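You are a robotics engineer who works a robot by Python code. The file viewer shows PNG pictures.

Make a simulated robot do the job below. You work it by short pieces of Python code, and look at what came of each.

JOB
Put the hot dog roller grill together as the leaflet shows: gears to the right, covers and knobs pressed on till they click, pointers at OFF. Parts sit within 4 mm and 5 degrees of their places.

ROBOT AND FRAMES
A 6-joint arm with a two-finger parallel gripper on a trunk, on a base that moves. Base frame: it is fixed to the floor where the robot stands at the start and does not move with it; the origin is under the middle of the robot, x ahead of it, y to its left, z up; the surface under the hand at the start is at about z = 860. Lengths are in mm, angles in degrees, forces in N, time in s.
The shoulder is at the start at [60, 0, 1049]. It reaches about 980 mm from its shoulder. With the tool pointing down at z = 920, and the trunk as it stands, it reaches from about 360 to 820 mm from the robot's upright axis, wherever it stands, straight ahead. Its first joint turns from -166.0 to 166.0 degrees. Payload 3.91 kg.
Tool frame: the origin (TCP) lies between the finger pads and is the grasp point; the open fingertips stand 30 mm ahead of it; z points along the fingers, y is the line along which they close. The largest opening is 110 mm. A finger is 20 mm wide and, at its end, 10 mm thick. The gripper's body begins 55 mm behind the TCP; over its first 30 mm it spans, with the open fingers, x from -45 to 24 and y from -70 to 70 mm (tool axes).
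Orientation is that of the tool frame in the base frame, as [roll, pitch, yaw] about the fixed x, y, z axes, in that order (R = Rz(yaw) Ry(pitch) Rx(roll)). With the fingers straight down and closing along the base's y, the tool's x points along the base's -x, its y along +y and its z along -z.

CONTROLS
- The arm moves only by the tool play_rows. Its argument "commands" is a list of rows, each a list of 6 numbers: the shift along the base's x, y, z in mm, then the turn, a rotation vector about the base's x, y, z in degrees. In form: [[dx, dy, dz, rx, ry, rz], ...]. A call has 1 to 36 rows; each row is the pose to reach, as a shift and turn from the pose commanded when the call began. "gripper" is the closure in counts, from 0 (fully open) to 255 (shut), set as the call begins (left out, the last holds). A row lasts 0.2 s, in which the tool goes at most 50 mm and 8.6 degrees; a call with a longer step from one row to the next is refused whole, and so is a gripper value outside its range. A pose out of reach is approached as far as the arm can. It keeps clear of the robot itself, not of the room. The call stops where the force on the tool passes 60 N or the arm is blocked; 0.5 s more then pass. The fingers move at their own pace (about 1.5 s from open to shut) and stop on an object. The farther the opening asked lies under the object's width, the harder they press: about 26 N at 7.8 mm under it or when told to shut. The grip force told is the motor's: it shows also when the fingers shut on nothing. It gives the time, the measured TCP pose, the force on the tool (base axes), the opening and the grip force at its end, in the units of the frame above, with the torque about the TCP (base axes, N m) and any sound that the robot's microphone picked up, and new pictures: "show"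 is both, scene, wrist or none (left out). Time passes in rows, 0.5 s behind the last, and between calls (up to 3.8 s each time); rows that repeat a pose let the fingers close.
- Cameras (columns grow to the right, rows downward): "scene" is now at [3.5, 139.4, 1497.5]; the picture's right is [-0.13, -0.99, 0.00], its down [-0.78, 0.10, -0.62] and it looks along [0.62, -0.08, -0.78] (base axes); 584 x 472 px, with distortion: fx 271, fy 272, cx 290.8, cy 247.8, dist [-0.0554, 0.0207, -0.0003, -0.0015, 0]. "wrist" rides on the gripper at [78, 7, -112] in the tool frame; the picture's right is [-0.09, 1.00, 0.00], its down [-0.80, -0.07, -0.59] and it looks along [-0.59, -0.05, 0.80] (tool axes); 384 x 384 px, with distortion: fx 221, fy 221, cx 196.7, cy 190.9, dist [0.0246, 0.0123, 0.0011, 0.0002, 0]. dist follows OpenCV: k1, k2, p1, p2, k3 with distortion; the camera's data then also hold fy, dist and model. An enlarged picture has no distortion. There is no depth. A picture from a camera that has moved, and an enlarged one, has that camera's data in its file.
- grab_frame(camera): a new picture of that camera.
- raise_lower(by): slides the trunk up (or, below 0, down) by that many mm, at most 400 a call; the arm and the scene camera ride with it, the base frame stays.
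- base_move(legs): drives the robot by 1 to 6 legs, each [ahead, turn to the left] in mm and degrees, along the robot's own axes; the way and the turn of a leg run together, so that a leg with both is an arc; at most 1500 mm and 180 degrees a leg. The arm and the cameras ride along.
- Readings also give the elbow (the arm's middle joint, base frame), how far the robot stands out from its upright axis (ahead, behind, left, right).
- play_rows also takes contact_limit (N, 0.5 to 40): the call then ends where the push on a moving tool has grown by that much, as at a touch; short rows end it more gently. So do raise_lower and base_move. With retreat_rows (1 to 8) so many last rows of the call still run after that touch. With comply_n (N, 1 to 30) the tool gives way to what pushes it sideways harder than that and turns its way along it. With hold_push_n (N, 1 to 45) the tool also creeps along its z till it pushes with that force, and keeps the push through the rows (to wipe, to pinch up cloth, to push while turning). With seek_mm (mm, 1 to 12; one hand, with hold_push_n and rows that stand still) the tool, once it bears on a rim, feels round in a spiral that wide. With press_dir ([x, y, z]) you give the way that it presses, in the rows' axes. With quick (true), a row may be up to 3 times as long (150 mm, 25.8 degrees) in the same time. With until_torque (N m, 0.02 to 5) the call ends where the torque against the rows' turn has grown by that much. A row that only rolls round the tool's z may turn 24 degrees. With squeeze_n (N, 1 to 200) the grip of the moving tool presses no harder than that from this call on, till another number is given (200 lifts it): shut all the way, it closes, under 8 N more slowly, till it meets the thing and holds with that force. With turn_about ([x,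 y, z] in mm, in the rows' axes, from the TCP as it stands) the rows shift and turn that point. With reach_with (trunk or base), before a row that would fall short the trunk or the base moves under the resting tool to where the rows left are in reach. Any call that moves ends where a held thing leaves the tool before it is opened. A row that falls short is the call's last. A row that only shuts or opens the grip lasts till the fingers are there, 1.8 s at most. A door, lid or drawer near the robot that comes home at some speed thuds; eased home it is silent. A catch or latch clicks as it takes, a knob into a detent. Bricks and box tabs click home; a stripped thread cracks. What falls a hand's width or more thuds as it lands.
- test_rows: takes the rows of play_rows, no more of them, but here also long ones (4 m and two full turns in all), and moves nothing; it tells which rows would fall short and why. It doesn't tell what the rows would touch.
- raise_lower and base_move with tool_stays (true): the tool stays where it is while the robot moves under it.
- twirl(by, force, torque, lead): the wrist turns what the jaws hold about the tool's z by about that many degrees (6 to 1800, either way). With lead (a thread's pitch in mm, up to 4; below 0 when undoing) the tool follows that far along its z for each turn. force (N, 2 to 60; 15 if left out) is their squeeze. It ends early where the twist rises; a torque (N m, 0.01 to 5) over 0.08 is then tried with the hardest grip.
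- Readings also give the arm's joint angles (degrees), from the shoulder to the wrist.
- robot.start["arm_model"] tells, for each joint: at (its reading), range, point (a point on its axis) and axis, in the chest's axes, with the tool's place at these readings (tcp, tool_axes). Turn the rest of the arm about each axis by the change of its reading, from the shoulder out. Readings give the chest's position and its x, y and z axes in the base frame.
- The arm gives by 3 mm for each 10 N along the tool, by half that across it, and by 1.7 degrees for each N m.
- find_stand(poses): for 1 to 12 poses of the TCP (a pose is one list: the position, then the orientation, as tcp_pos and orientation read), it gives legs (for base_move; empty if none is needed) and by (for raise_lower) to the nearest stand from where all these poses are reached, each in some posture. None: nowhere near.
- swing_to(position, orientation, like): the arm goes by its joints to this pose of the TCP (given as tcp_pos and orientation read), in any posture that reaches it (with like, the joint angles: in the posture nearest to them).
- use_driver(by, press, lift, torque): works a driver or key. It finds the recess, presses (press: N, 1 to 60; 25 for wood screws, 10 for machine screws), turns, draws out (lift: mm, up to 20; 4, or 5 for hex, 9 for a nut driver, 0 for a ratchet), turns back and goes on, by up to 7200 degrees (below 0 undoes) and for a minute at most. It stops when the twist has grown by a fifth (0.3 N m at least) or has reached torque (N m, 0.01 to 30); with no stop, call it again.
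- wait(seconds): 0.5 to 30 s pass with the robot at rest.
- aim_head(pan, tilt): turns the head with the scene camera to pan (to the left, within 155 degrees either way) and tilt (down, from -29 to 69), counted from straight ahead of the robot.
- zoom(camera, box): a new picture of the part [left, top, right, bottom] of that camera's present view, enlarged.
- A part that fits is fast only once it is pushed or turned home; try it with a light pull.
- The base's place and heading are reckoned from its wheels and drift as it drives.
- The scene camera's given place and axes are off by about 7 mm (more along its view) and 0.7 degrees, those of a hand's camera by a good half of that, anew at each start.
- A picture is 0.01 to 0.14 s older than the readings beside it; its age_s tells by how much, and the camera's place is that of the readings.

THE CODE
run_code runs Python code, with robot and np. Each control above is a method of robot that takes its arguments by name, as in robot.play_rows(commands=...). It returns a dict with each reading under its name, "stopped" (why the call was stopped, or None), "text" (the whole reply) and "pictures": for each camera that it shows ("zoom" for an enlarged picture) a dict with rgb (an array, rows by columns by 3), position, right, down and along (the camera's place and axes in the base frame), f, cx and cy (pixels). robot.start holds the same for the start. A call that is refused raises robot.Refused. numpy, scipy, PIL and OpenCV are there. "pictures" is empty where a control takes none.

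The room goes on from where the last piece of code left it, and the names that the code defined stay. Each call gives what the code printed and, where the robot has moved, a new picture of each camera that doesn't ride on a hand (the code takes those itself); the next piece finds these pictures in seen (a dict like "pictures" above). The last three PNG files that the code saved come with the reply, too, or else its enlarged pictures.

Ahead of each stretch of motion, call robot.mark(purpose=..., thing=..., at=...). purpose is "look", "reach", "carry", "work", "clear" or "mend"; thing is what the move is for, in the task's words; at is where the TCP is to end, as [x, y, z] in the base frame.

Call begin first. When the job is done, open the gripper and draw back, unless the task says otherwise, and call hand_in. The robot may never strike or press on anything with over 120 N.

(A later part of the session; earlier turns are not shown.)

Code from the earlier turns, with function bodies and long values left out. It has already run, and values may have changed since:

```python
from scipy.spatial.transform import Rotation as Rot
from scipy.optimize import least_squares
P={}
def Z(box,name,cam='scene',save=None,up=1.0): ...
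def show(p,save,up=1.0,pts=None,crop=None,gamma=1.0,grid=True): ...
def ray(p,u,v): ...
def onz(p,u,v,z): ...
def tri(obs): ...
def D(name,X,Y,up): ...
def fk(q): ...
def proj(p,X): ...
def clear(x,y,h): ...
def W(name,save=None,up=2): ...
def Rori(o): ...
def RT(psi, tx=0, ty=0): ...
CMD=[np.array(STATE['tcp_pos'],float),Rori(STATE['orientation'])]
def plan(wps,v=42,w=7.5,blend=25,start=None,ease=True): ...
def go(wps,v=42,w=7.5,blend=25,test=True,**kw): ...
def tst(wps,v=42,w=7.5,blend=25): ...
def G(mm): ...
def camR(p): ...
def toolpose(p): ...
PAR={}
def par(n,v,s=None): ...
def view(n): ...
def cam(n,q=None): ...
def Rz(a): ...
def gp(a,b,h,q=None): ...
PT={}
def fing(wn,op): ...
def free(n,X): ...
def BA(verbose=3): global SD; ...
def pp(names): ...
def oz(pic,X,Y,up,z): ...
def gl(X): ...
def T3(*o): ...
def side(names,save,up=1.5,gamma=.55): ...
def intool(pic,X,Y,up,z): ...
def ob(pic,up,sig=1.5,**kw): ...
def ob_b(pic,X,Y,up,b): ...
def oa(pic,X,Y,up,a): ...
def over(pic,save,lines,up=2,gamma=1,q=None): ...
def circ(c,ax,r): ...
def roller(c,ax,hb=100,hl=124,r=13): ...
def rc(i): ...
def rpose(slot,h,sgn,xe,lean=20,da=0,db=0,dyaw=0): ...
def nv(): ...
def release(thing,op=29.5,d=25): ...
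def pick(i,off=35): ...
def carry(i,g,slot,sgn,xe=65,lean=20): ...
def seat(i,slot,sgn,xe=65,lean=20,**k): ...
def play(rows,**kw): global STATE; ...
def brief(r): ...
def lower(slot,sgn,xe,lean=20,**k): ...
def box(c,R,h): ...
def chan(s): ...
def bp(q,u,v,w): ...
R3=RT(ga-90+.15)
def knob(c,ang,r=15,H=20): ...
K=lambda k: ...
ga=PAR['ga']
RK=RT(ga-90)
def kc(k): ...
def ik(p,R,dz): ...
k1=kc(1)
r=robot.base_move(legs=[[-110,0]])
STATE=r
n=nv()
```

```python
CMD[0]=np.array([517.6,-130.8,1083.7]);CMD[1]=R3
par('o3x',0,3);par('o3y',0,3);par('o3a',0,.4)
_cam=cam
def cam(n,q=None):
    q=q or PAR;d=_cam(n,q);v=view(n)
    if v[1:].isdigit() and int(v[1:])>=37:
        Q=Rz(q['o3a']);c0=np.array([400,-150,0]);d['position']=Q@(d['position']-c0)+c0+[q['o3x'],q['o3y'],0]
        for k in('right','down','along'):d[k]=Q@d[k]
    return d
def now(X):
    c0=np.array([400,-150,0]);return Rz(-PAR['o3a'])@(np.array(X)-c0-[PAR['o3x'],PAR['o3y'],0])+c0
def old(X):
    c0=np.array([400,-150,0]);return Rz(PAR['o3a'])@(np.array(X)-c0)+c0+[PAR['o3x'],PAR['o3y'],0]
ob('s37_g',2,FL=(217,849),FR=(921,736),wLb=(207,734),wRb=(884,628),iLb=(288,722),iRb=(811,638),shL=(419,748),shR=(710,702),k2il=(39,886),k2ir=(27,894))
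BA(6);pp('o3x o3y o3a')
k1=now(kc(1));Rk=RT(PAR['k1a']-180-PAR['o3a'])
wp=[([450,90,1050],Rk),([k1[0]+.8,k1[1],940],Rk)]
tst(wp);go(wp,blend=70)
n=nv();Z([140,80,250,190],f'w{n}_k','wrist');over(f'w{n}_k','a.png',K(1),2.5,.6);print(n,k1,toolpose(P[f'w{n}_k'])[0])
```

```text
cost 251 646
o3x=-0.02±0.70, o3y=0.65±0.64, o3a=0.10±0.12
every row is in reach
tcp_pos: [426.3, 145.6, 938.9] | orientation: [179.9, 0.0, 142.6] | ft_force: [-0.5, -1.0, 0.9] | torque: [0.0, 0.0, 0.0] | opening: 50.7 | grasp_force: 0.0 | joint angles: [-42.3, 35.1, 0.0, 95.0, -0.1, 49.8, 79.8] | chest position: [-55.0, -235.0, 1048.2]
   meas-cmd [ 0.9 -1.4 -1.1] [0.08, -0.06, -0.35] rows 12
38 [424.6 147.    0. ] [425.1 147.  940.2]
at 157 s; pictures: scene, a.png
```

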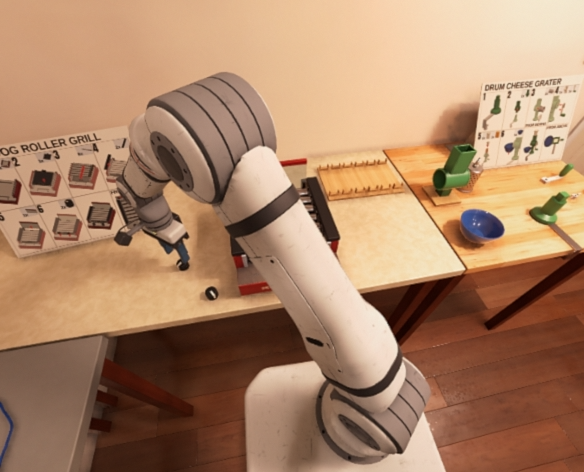

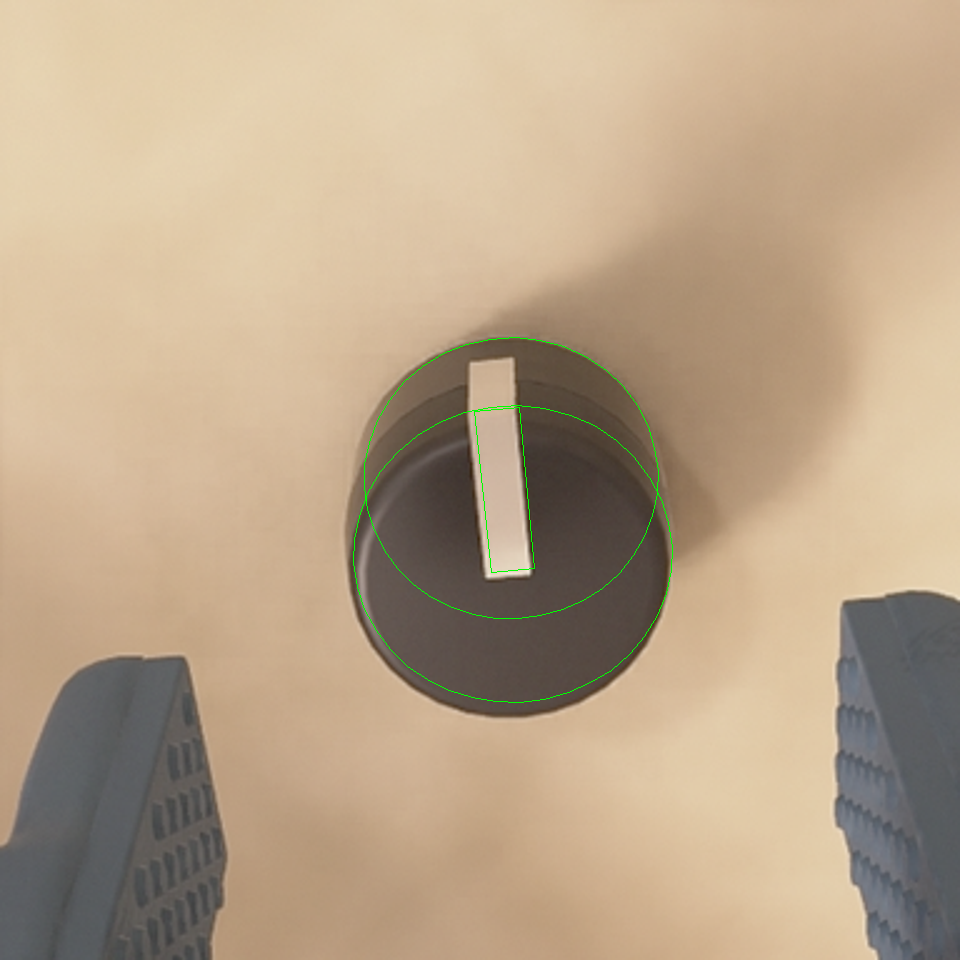

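```python
r=go([([k1[0]+.3,k1[1],894.5],Rk)],v=25);assert not r['stopped']
r=play([[0]*6],gripper=255);assert 28<r['opening']<34
RK=RT(ga-90-PAR['o3a']+.3)
def shaft(s,h,da=0,db=0): return now(gp(PAR['a_s']+da,s*PAR['b_s']+db,h))
robot.mark(purpose='carry',thing='first knob',at=list(shaft(-1,34)))
p=shaft(-1,51)
wp=[([k1[0]-20,k1[1]-30,1030],Rk),([p[0],p[1]+5,1030],RK),(p,RK)]
tst(wp+[(shaft(-1,26),RK)]);go(wp,blend=55)
n=nv();Z([140,100,260,220],f'w{n}_k','wrist');Z([100,0,290,190],f'w{n}_g','wrist');Z([262,245,332,302],f's{n}_k')
show(P[f'w{n}_k'],'a.png',2.5,gamma=.6);show(P[f'w{n}_g'],'b.png',2.5,gamma=.8);show(P[f's{n}_k'],'c.png',2,gamma=.7)
print(n,gl(old(toolpose(P[f'w{n}_k'])[0])),gl(old(STATE['tcp_pos'])))
```

```text
tcp_pos: [423.1, 145.1, 893.9] | orientation: [179.9, 0.0, 142.6] | ft_force: [-0.5, 0.0, -0.6] | torque: [0.02, 0.0, 0.0] | opening: 50.7 | grasp_force: 0.0 | joint angles: [-42.3, 38.8, 0.0, 96.9, 0.0, 44.3, 79.8] | chest position: [-55.8, -235.2, 1050.0]
   meas-cmd [-1.8 -1.9 -0.6] [0.08, -0.06, -0.35] rows 4
tcp_pos: [423.3, 145.3, 894.4] | orientation: [179.9, 0.0, 142.6] | ft_force: [-0.2, -0.1, 0.1] | mean force: [0.18, 0.14, 0.09] | torque: [-0.01, -0.01, 0.03] | opening: 31.2 | grasp_force: 26.0 | joint angles: [-42.3, 38.7, 0.0, 96.8, 0.0, 44.4, 79.8] | chest position: [-55.8, -235.2, 1050.0]
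   meas-cmd [-1.6 -1.7 -0.1] [0.08, -0.06, -0.35] rows 1
every row is in reach
tcp_pos: [334.5, -200.0, 971.5] | orientation: [-179.9, 0.0, 92.8] | ft_force: [0.5, 1.1, -0.5] | torque: [0.0, 0.01, 0.02] | opening: 31.2 | grasp_force: 26.2 | joint angles: [-6.0, 5.1, 0.0, 136.7, 0.0, 38.3, 93.2] | chest position: [-55.8, -235.2, 1050.1]
   meas-cmd [-0.7 -0.2  1.2] [-0.01, 0.1, -0.15] rows 14
39 [ 22.3 -55.6  51.2] [ 22.2 -55.3  52.2]
at 163 s; pictures: scene, a.png, b.png, c.png
```

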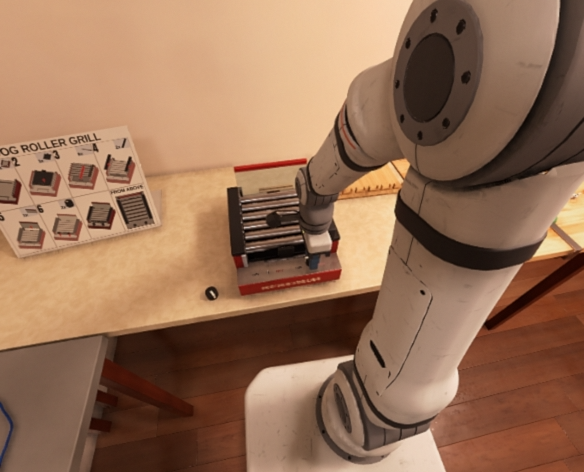

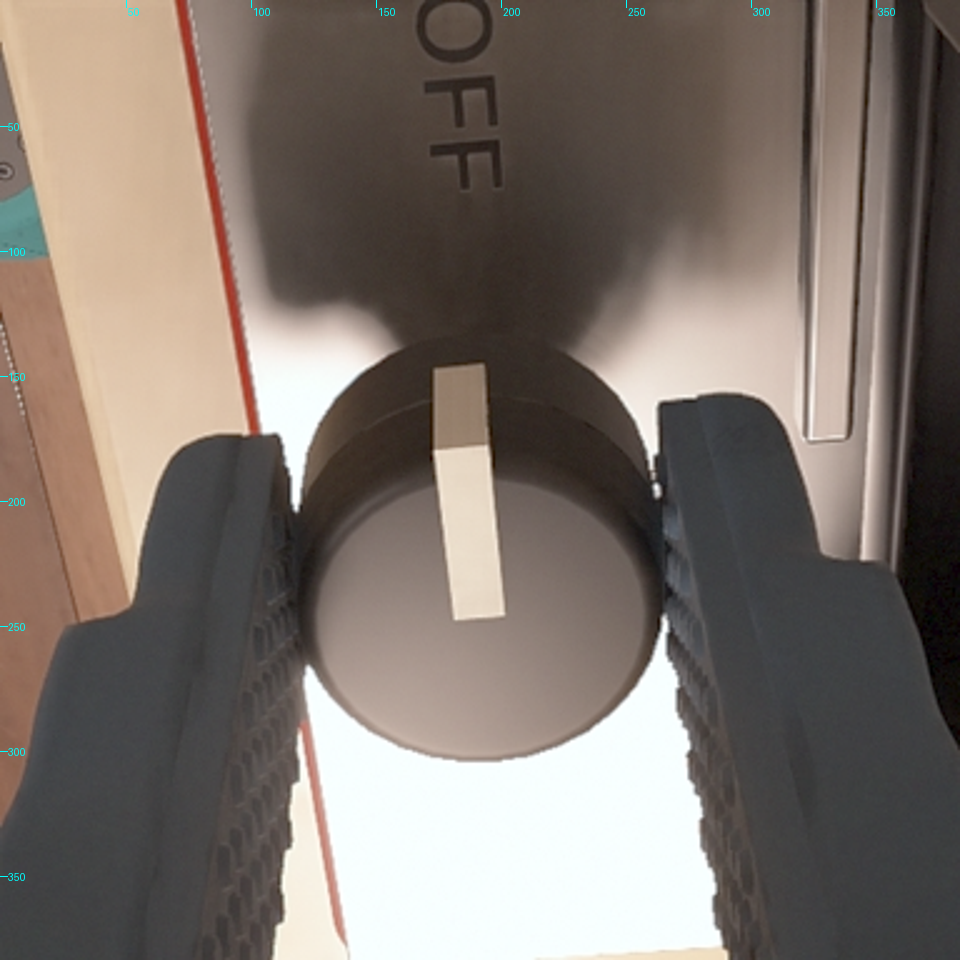

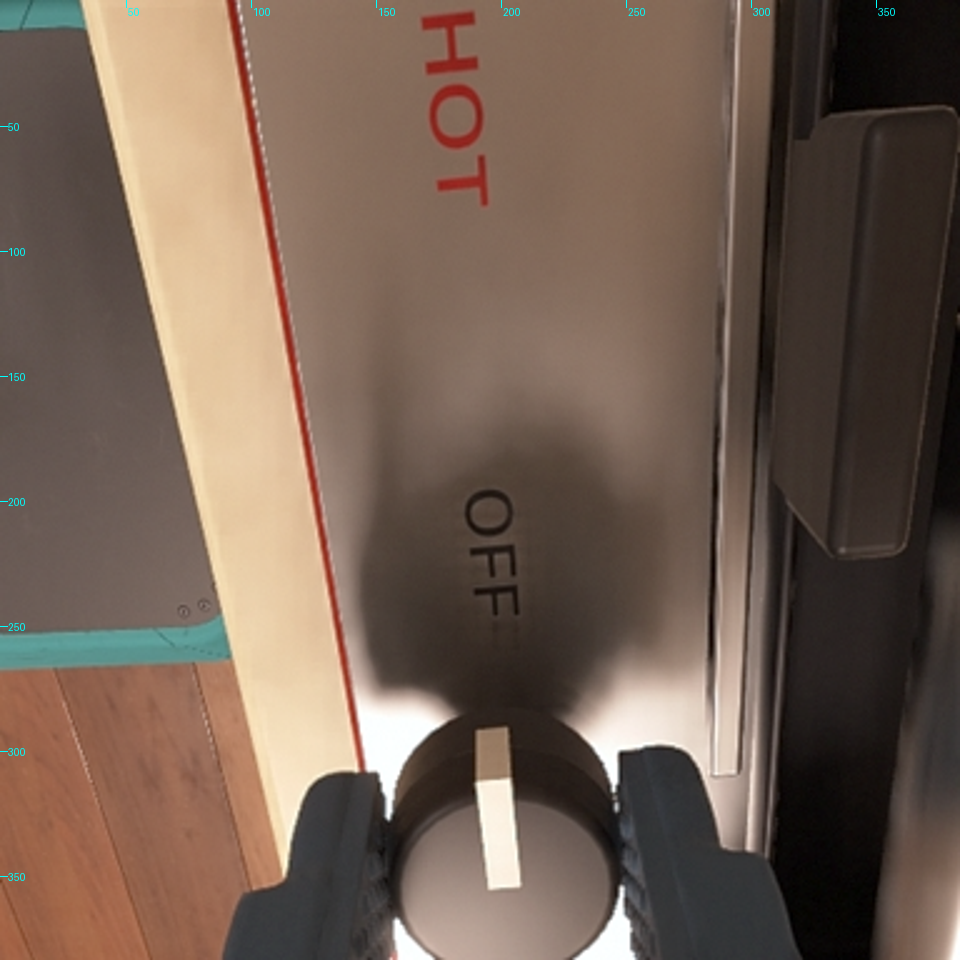

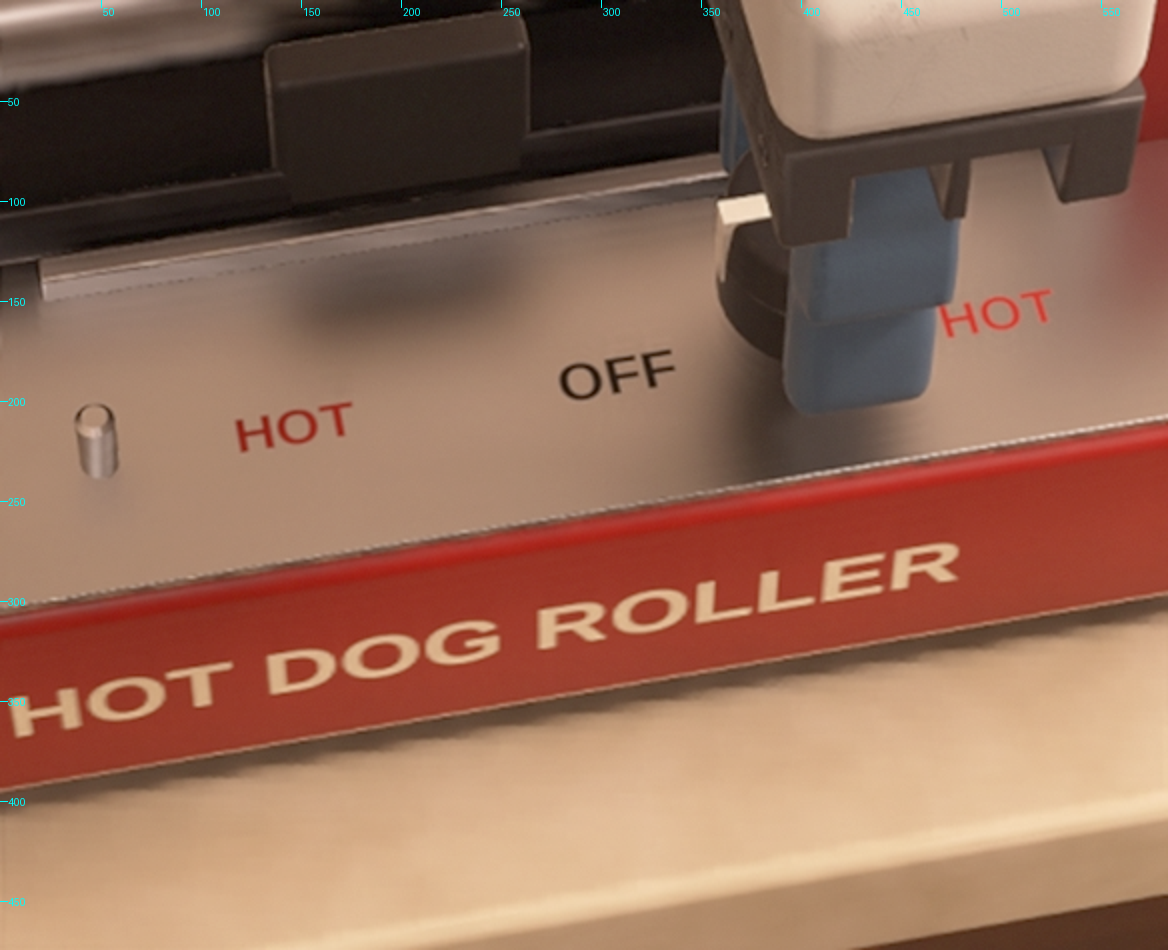

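```python
def deckpt(n,a,b,h=0):
    par(n+'_a',a,20);par(n+'_b',b,20);PT[n]=lambda q:gp(q[n+'_a'],q[n+'_b'],h,q)
deckpt('OR',23,-19);deckpt('HL',23,25);deckpt('OL',23,91);deckpt('ribR',56,-60,5);deckpt('ribL',56,60,5)
def addknob(k,X,ang):
    for n,v in {f'k{k}x':X[0],f'k{k}y':X[1],f'k{k}z':X[2],f'k{k}a':ang}.items():par(n,v,50)
    for e,en in((0,'i'),(1,'o')):
        for s,sn in((1,'l'),(-1,'r')):
            PT[f'k{k}{en}{sn}']=lambda q,k=k,e=e,s=s:Rz(q[f'k{k}a'])@np.array([e*q['kl'],s*q['kw'],0])+[q[f'k{k}x'],q[f'k{k}y'],q[f'k{k}z']]
addknob(3,gp(23,-54,38),93)
ob('w39_g',2.5,1.5,OR=(488,513),HL=(456,118),ribR=(726,774))
ob('w3_FR',2.5,1.5,OR=(712,177),ribR=(537,420));ob('w3_FL',2.5,1.5,HL=(299,134),OL=(680,67),ribL=(502,322),shL=(482,98))
ob('s2_sh',2,1.5,OR=(721,469),HL=(399,526),ribR=(957,186),ribL=(105,333))
ob('s39_k',2,1.5,OR=(580,382),HL=(297,427),shL=(95,419),k3ol=(720,224),k3or=(716,201))
ob('w39_k',2.5,2,k3il=(454,620),k3ir=(505,615),k3ol=(433,451),k3or=(489,444))
ob('w38_k',2.5,2,k1il=(485,578),k1ir=(530,575),k1ol=(469,412),k1or=(515,407))
BA(6);pp('o3x o3y o3a a_s b_s h_s kl k3a ga')
top=np.array([PAR['k3x'],PAR['k3y'],PAR['k3z']]);print(gl(top))
def fitknob(pic,up,ztop,pts):
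    def f(x):
        return [np.linalg.norm(oz(pic,X,Y,up,ztop-dz)[:2]-x[:2])-(x[2]+dr) for X,Y,dz,dr in pts]
    s=least_squares(f,[*top[:2],15.5]);return s.x,s.fun
x,e=fitknob('w39_k',2.5,top[2],[(480,762,2,-.5),(340,700,2,-.5),(620,700,2,-.5),(470,334,21,0),(350,390,21,0),(600,385,21,0),(310,460,21,0),(641,445,21,0)]);print(gl([*x[:2],top[2]]),x[2],e)
```

```text
cost 272 698
o3x=-0.23±0.42, o3y=0.76±0.38, o3a=0.05±0.09, a_s=22.89±0.15, b_s=55.09±0.07, h_s=11.03±0.26, kl=15.55±0.10, k3a=93.37±0.58, ga=2.75±0.04
[ 21.9 -54.6  40.1]
[ 21.9 -55.3  40.1] 15.56639698605578 [ 0.4 -0.3 -0.2  0.4 -0.1 -0.2 -0.1 -0.1]
at 163 s; pictures: none, as the robot has not moved
```

```python
robot.mark(purpose='work',thing='first knob',at=list(shaft(-1,33)))
c0=CMD[0]+Rz(ga)@[.9,.3,0]
r=play(plan([(c0-[0,0,4],None),(c0-[0,0,23.5],None)],v=3,blend=1),contact_limit=14)
n=nv();Z([140,100,260,220],f'w{n}_k','wrist');Z([262,245,332,302],f's{n}_k')
show(P[f'w{n}_k'],'a.png',2.5,gamma=.6);show(P[f's{n}_k'],'c.png',2,gamma=.7)
print(n,gl(old(toolpose(P[f'w{n}_k'])[0])),gl(old(STATE['tcp_pos'])),gl(old(CMD[0])))
```

```text
tcp_pos: [334.3, -200.8, 955.6] | orientation: [180.0, 0.0, 92.8] | ft_force: [0.3, 0.1, 0.2] | torque: [0.0, 0.0, -0.02] | opening: 31.2 | grasp_force: 26.0 | joint angles: [-6.1, 7.4, 0.0, 137.6, 0.0, 35.0, 93.3] | chest position: [-55.9, -235.2, 1049.9] | heard: snap | stopped in row 10: the force on the tool changed by as much as was asked; the commanded pose now lies on the row's line, as far along as the tool got
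   meas-cmd [-1.8 -1.4 -0. ] [0.0, 0.0, -0.15] rows 10
40 [ 22.9 -54.3  34.2] [ 21.7 -55.9  36.4] [ 23.6 -54.6  36.4]
at 165 s; pictures: scene, a.png, c.png
```

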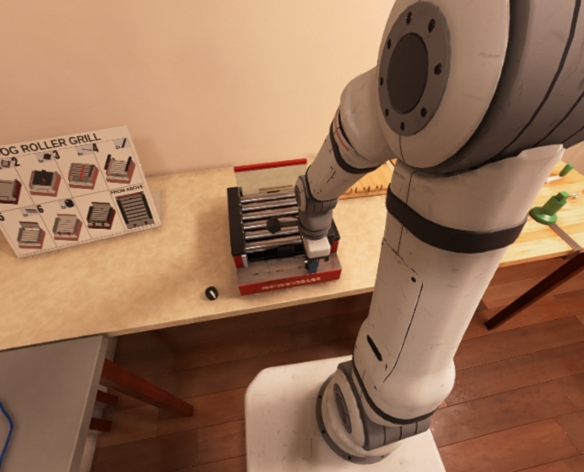

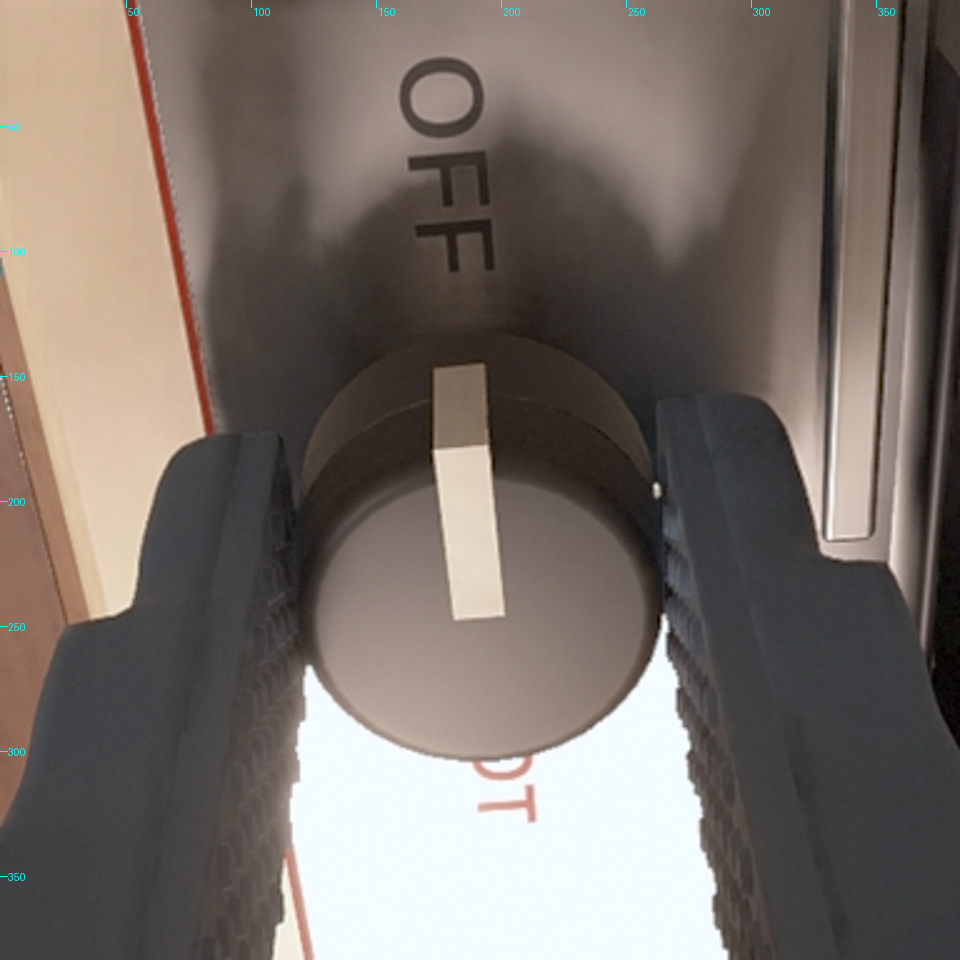

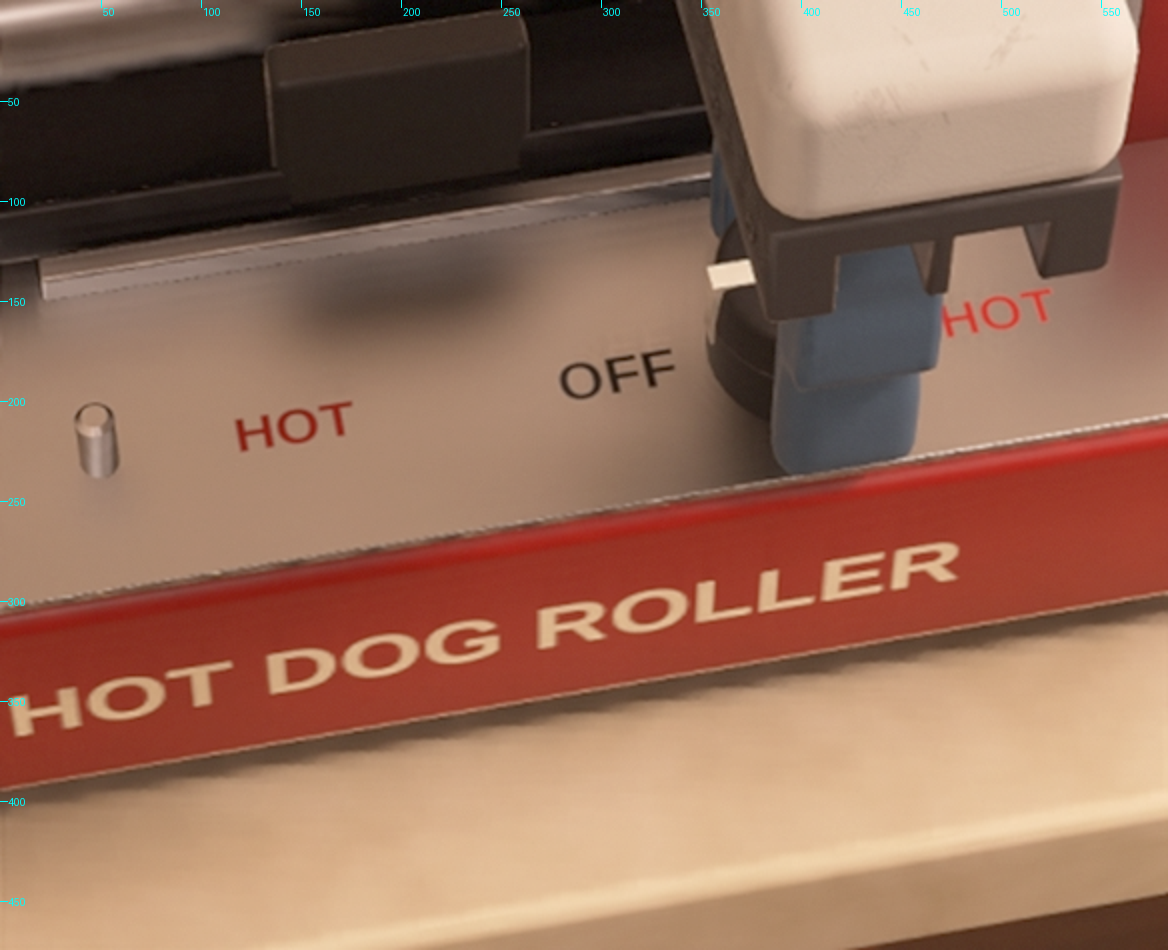

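```python
CMD[0][2]-=.9
r=play([[0,0,1.3,0,0,0],[0,0,2.3,0,0,0]])
n=nv();Z([262,245,332,302],f's{n}_k');side([f's{n-1}_k',f's{n}_k'],'a.png',1.2,.7)
```

```text
tcp_pos: [334.3, -200.8, 955.6] | orientation: [180.0, 0.0, 92.8] | ft_force: [0.0, 0.9, -2.2] | torque: [-0.02, -0.06, 0.0] | opening: 31.2 | grasp_force: 26.5 | joint angles: [-6.1, 7.4, 0.0, 137.6, 0.0, 35.0, 93.3] | chest position: [-55.8, -235.2, 1049.9]
   meas-cmd [-1.8 -1.4 -1.4] [0.0, 0.0, -0.15] rows 2
at 166 s; pictures: scene, a.png
```

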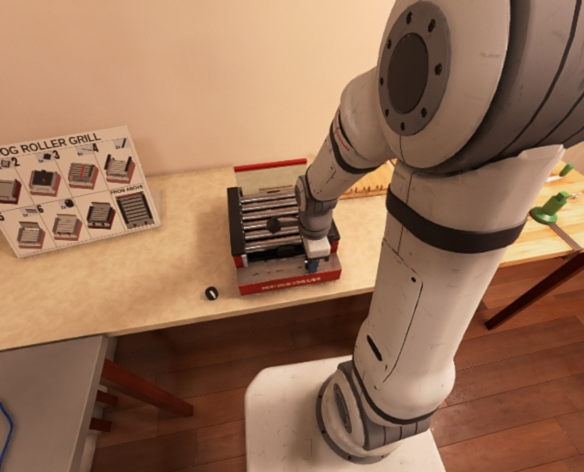

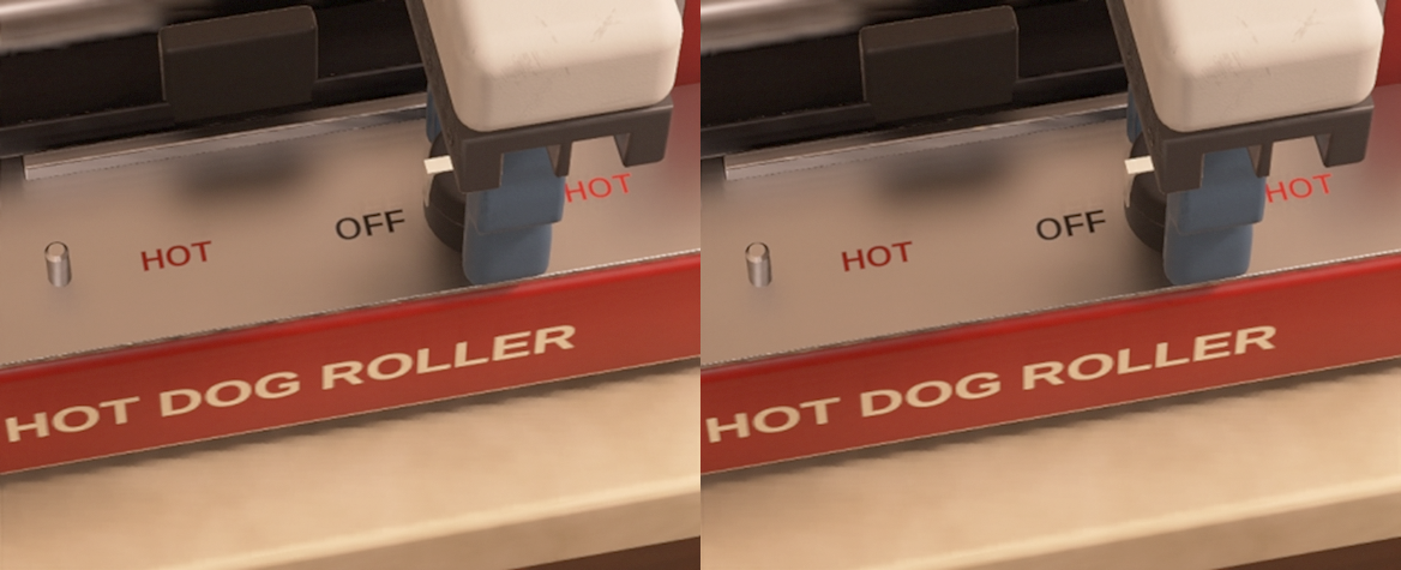

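```python
robot.mark(purpose='clear',thing='first knob',at=list(CMD[0]+[0,0,25]))
play([[0,0,-1,0,0,0],[0,0,-1,0,0,0],[0,0,8,0,0,0],[0,0,25,0,0,0]],gripper=G(40))
n=nv();Z([140,80,260,200],f'w{n}_k','wrist');print(n)
k2=now(kc(2));Rk=RT(72)
robot.mark(purpose='reach',thing='second knob',at=[k2[0],k2[1],895])
c0=CMD[0].copy()
wp=[(c0+[-5,40,40],RT(-65)),([k2[0]+1,k2[1]-5,1015],RT(62)),([k2[0]+1,k2[1]+.7,940],Rk)]
tst(wp,w=8.4);go(wp,blend=50,w=8.4,gripper=G(48))
n=nv();Z([140,80,250,190],f'w{n}_k','wrist');over(f'w{n}_k','a.png',K(2),2.5,.6);print(n,k2,toolpose(P[f'w{n}_k'])[0])
show(P[f'w{n-1}_k'],'b.png',2.5,gamma=.7)
```

```text
tcp_pos: [334.1, -199.5, 981.1] | orientation: [180.0, 0.0, 92.8] | ft_force: [-0.1, -0.8, -0.2] | torque: [-0.02, 0.0, -0.01] | opening: 39.9 | grasp_force: 0.1 | joint angles: [-6.2, 3.9, 0.0, 136.2, 0.0, 39.9, 93.4] | chest position: [-55.8, -235.2, 1050.0]
   meas-cmd [-2.  -0.1 -0.9] [0.0, 0.0, -0.15] rows 4
42
every row is in reach
tcp_pos: [321.2, 61.5, 938.4] | orientation: [-179.8, -0.2, -108.1] | ft_force: [-0.5, 0.0, -0.5] | torque: [0.03, 0.01, -0.03] | opening: 47.6 | grasp_force: 0.0 | joint angles: [-43.4, 20.3, 0.0, 121.5, -0.4, 38.2, -28.2] | chest position: [-55.9, -235.3, 1050.1]
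   meas-cmd [-0.3 -1.1 -1.6] [-0.25, -0.13, -0.1] rows 22
43 [320.5  61.9   0. ] [318.7  60.6 938.2]
at 172 s; pictures: scene, a.png, b.png
```

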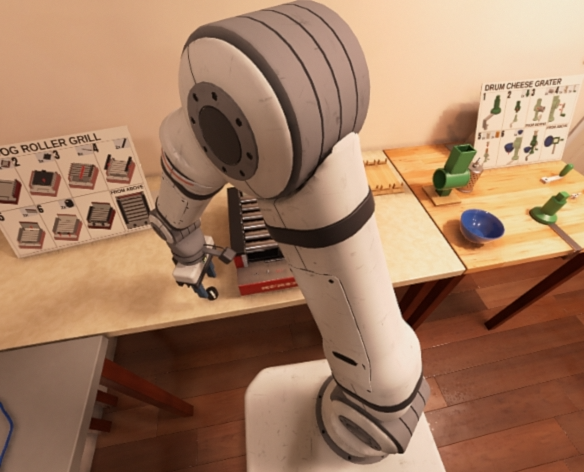

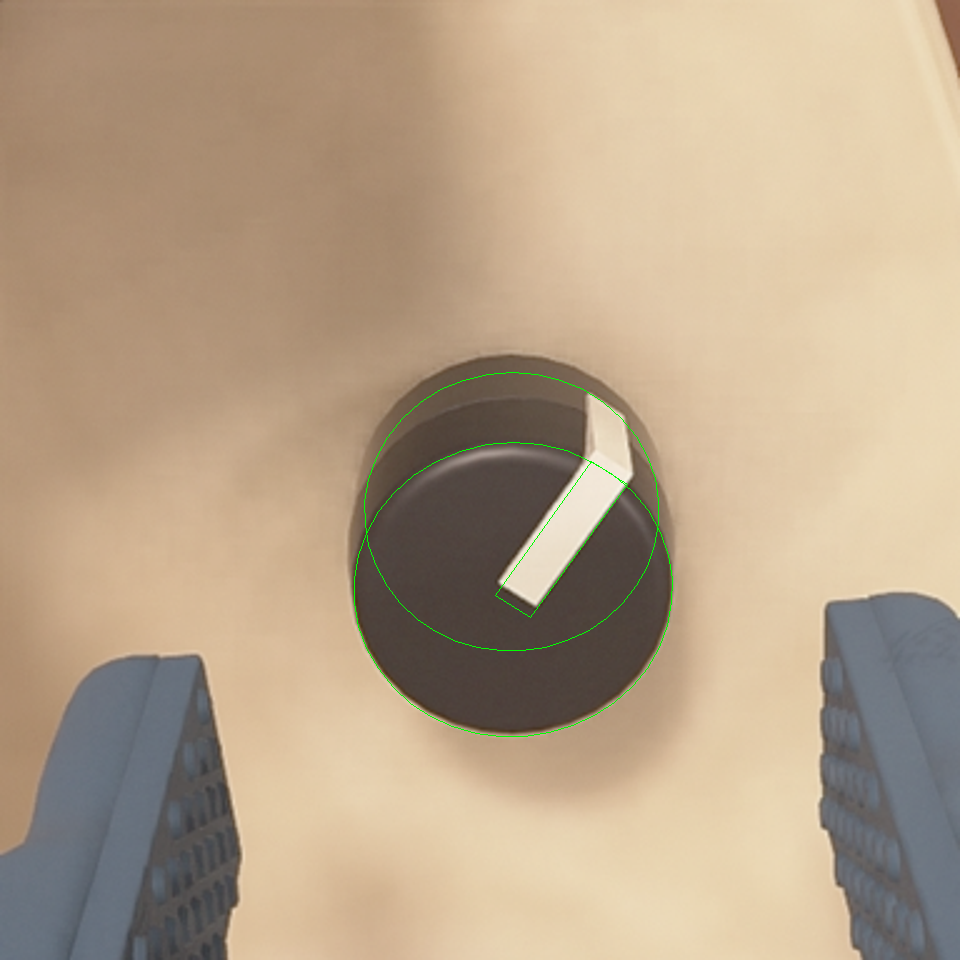

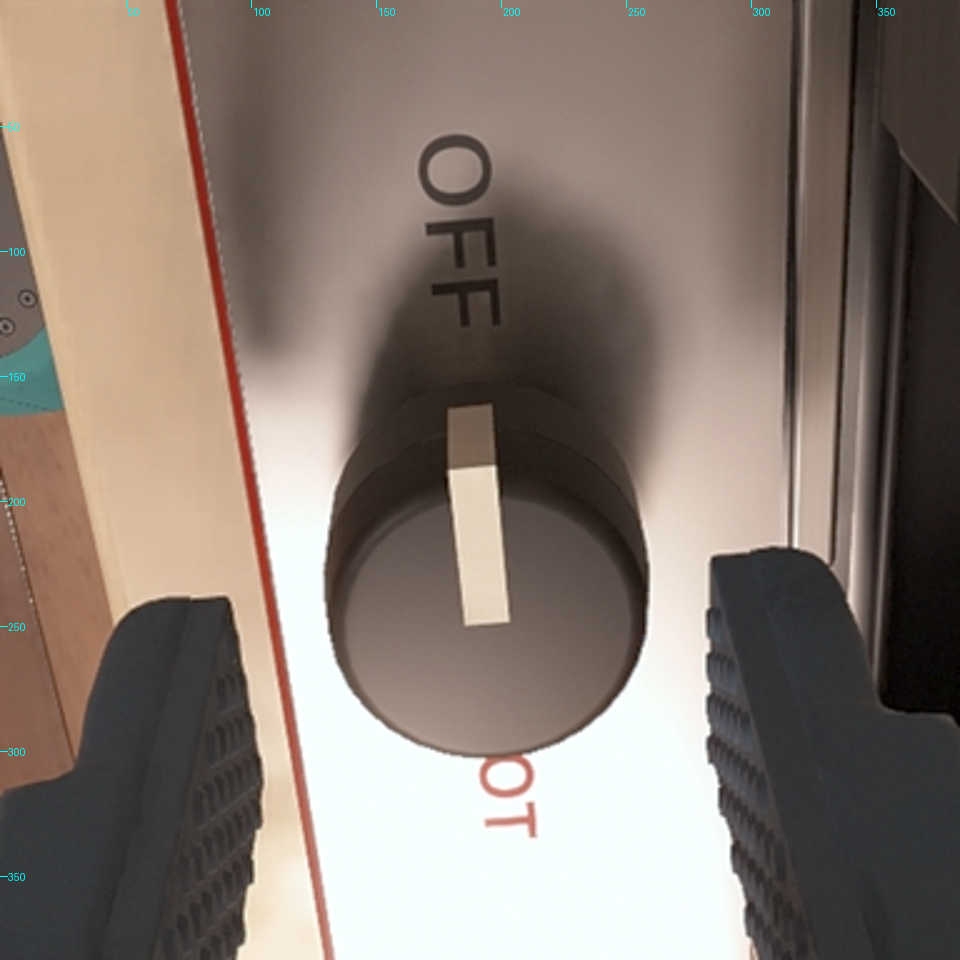

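```python
r=go([([k2[0]+1,k2[1]+.9,895],Rk)],v=20);assert not r['stopped'] and np.linalg.norm(r['ft_force'])<4
r=play([[0]*6],gripper=255);assert 28<r['opening']<34
RK2=RT(72-(PAR['k2a']-(ga+90)))
robot.mark(purpose='carry',thing='second knob',at=list(shaft(1,35)))
p=shaft(1,51,da=.6)
wp=[([k2[0],k2[1],985],Rk),([k2[0],k2[1]-25,1010],RT(52)),([p[0],p[1]+3,1000],RK2),(p,RK2)]
tst(wp+[(shaft(1,26),RK2)],w=8.4);go(wp,blend=25,w=8.4)
n=nv();Z([140,100,260,220],f'w{n}_k','wrist');Z([90,30,310,240],f'w{n}_g','wrist');Z([235,245,305,302],f's{n}_k')
show(P[f'w{n}_k'],'a.png',2.5,gamma=.6);show(P[f'w{n}_g'],'b.png',2.5,gamma=.8);show(P[f's{n}_k'],'c.png',2,gamma=.7)
print(n,gl(old(toolpose(P[f'w{n}_k'])[0])),gl(old(STATE['tcp_pos'])))
```

```text
tcp_pos: [322.0, 61.7, 894.2] | orientation: [-179.8, -0.1, -108.2] | ft_force: [0.4, -1.2, 0.4] | torque: [0.01, -0.02, 0.01] | opening: 47.6 | grasp_force: 0.1 | joint angles: [-43.3, 25.6, 0.0, 122.5, -0.4, 31.8, -28.1] | chest position: [-55.9, -235.3, 1050.1]
   meas-cmd [ 0.5 -1.1 -0.8] [-0.16, -0.16, -0.2] rows 5
tcp_pos: [322.2, 61.9, 893.9] | orientation: [-179.8, -0.1, -108.2] | ft_force: [0.6, 0.0, 0.5] | mean force: [0.13, -0.09, 0.16] | torque: [0.01, -0.01, 0.01] | opening: 31.1 | grasp_force: 25.7 | joint angles: [-43.3, 25.7, 0.0, 122.5, -0.4, 31.8, -28.2] | chest position: [-55.9, -235.2, 1050.0]
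   meas-cmd [ 0.7 -0.9 -1.1] [-0.16, -0.16, -0.2] rows 1
every row is in reach
tcp_pos: [330.0, -93.1, 968.0] | orientation: [-179.9, 0.0, 131.4] | ft_force: [-0.1, -0.1, 0.4] | torque: [0.02, 0.0, -0.02] | opening: 31.1 | grasp_force: 25.9 | joint angles: [-23.7, 8.2, 0.0, 133.2, 0.1, 38.6, 72.2] | chest position: [-55.9, -235.2, 1050.1]
   meas-cmd [-0.9 -3.2 -2.2] [-0.07, 0.08, 0.06] rows 19
44 [22.5 53.3 49.7] [22.5 51.9 48.8]
at 178 s; pictures: scene, a.png, b.png, c.png
```

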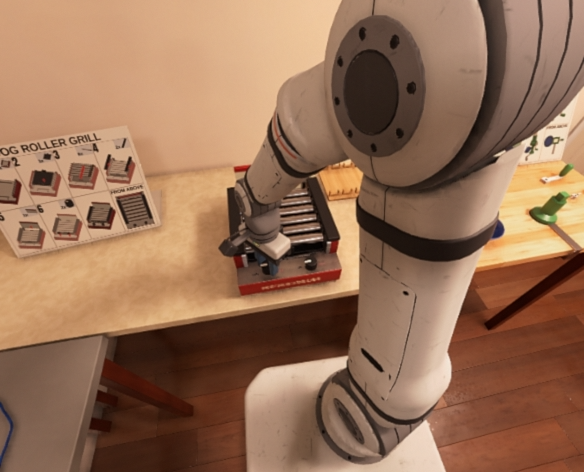

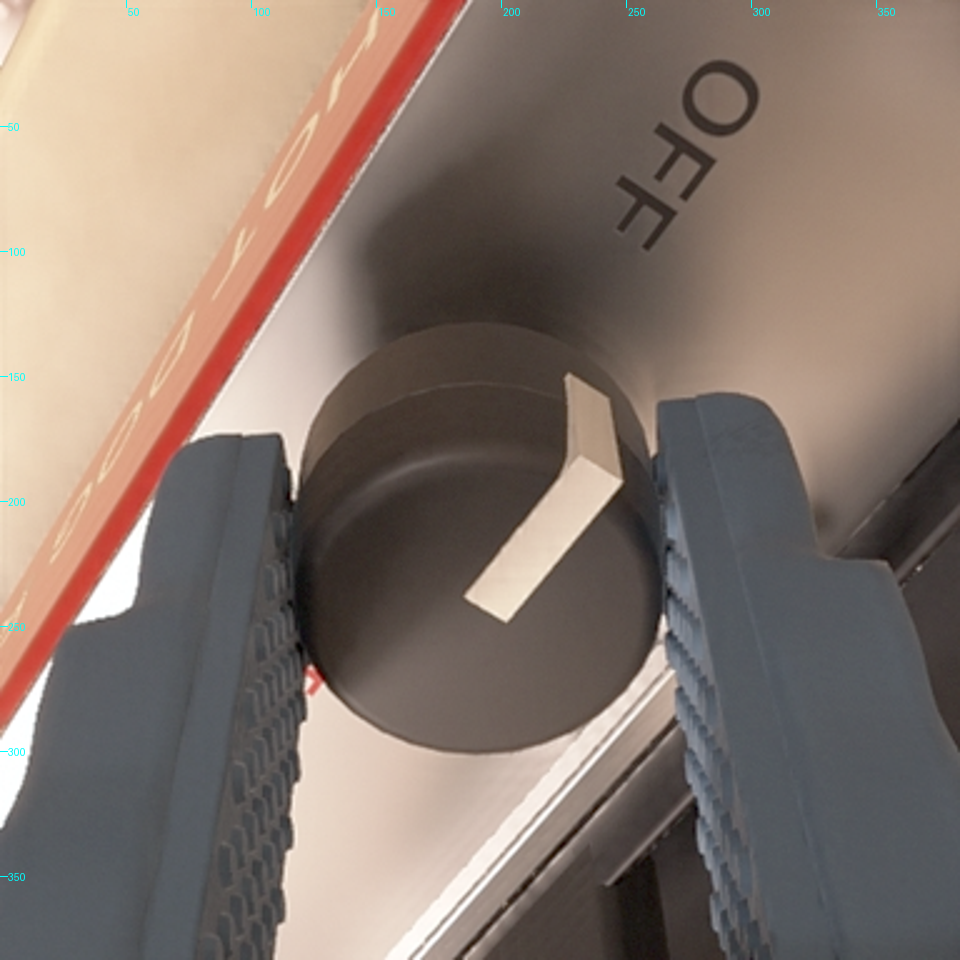

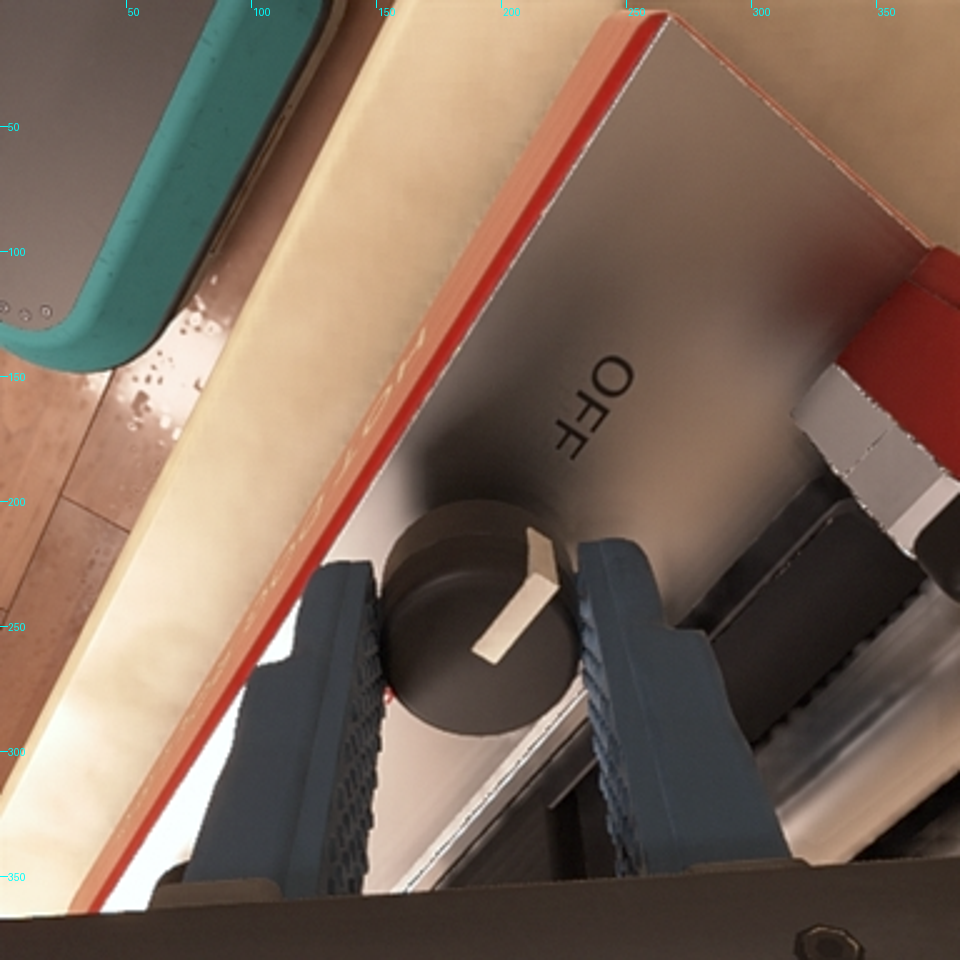

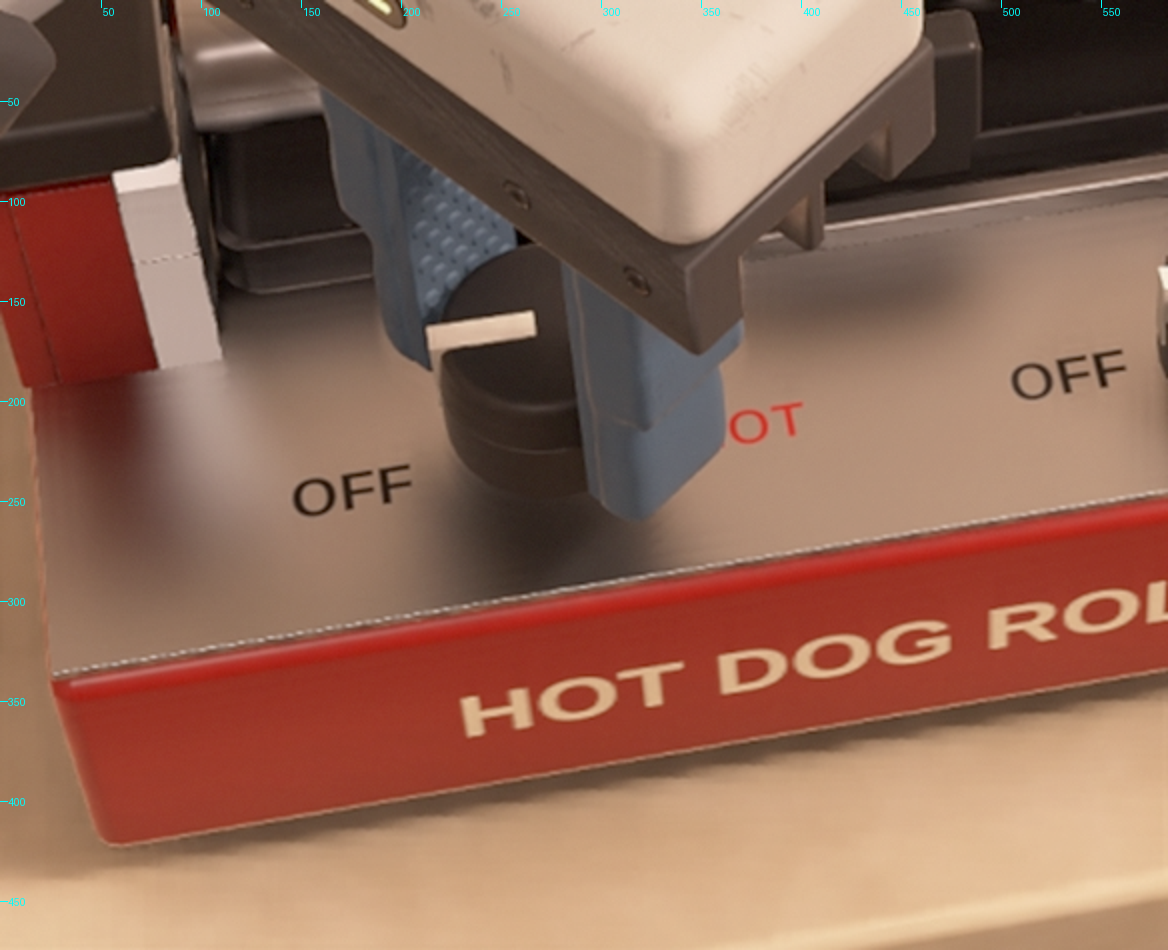

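```python
addknob(4,gp(23,54,38),93)
ob('w44_k',2.5,2,k4il=(463,598),k4ir=(507,623),k4ol=(581,454),k4or=(624,480),OL=(720,98))
ob('w44_g',2.5,2,FL=(671,15),iLb=(791,414))
ob('s44_k',2,1.5,k4il=(536,334),k4ir=(534,311),k4ol=(428,351),k4or=(426,327),OL=(313,497),OR=(1031,382),HL=(748,427),FL=(51,676),iLb=(222,360),wLb=(24,387))
BA(6);pp('k4a ga a_s b_s')
top=np.array([PAR['k4x'],PAR['k4y'],PAR['k4z']]);print(gl(top))
x,e=fitknob('w44_k',2.5,top[2],[(480,753,2,-.5),(340,692,2,-.5),(620,692,2,-.5),(470,321,21,0),(350,378,21,0),(600,369,21,0),(309,450,21,0),(642,435,21,0)]);print(gl([*x[:2],top[2]]),x[2],e)
```

```text
cost 286 732
k4a=91.97±0.52, ga=2.74±0.04, a_s=22.95±0.14, b_s=55.09±0.07
[21.8 54.6 37.5]
[21.7 54.1 37.5] 15.680606939848396 [ 0.4 -0.2 -0.2  0.4 -0.1 -0.  -0.1 -0.2]
at 178 s; pictures: none, as the robot has not moved
```

```python
robot.mark(purpose='work',thing='second knob',at=list(shaft(1,35)))
c0=CMD[0]+Rz(ga)@[1.1,1.1,0];Rn=Rot.from_euler('z',.7,degrees=True)*CMD[1]
r=play(plan([(c0-[0,0,3],Rn),(c0-[0,0,21],Rn)],v=3,blend=1),contact_limit=14)
n=nv();Z([140,100,260,220],f'w{n}_k','wrist');Z([235,245,305,302],f's{n}_k')
show(P[f'w{n}_k'],'a.png',2.5,gamma=.6);show(P[f's{n}_k'],'c.png',2,gamma=.7)
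print(n,gl(old(toolpose(P[f'w{n}_k'])[0])),gl(old(STATE['tcp_pos'])),gl(old(CMD[0])))
```

```text
tcp_pos: [331.4, -90.5, 953.7] | orientation: [-180.0, -0.2, 132.1] | ft_force: [0.0, -5.3, 2.3] | torque: [-0.01, -0.02, -0.01] | opening: 31.1 | grasp_force: 25.8 | joint angles: [-23.9, 10.3, 0.0, 133.7, 0.0, 36.1, 72.0] | chest position: [-55.9, -235.5, 1049.9] | heard: snap | stopped in row 10: the force on the tool changed by as much as was asked; the commanded pose now lies on the row's line, as far along as the tool got
   meas-cmd [-0.5 -1.8  0. ] [0.15, 0.13, 0.06] rows 10
45 [23.1 54.1 35. ] [24.  54.4 34.5] [24.6 56.1 34.5]
at 181 s; pictures: scene, a.png, c.png
```

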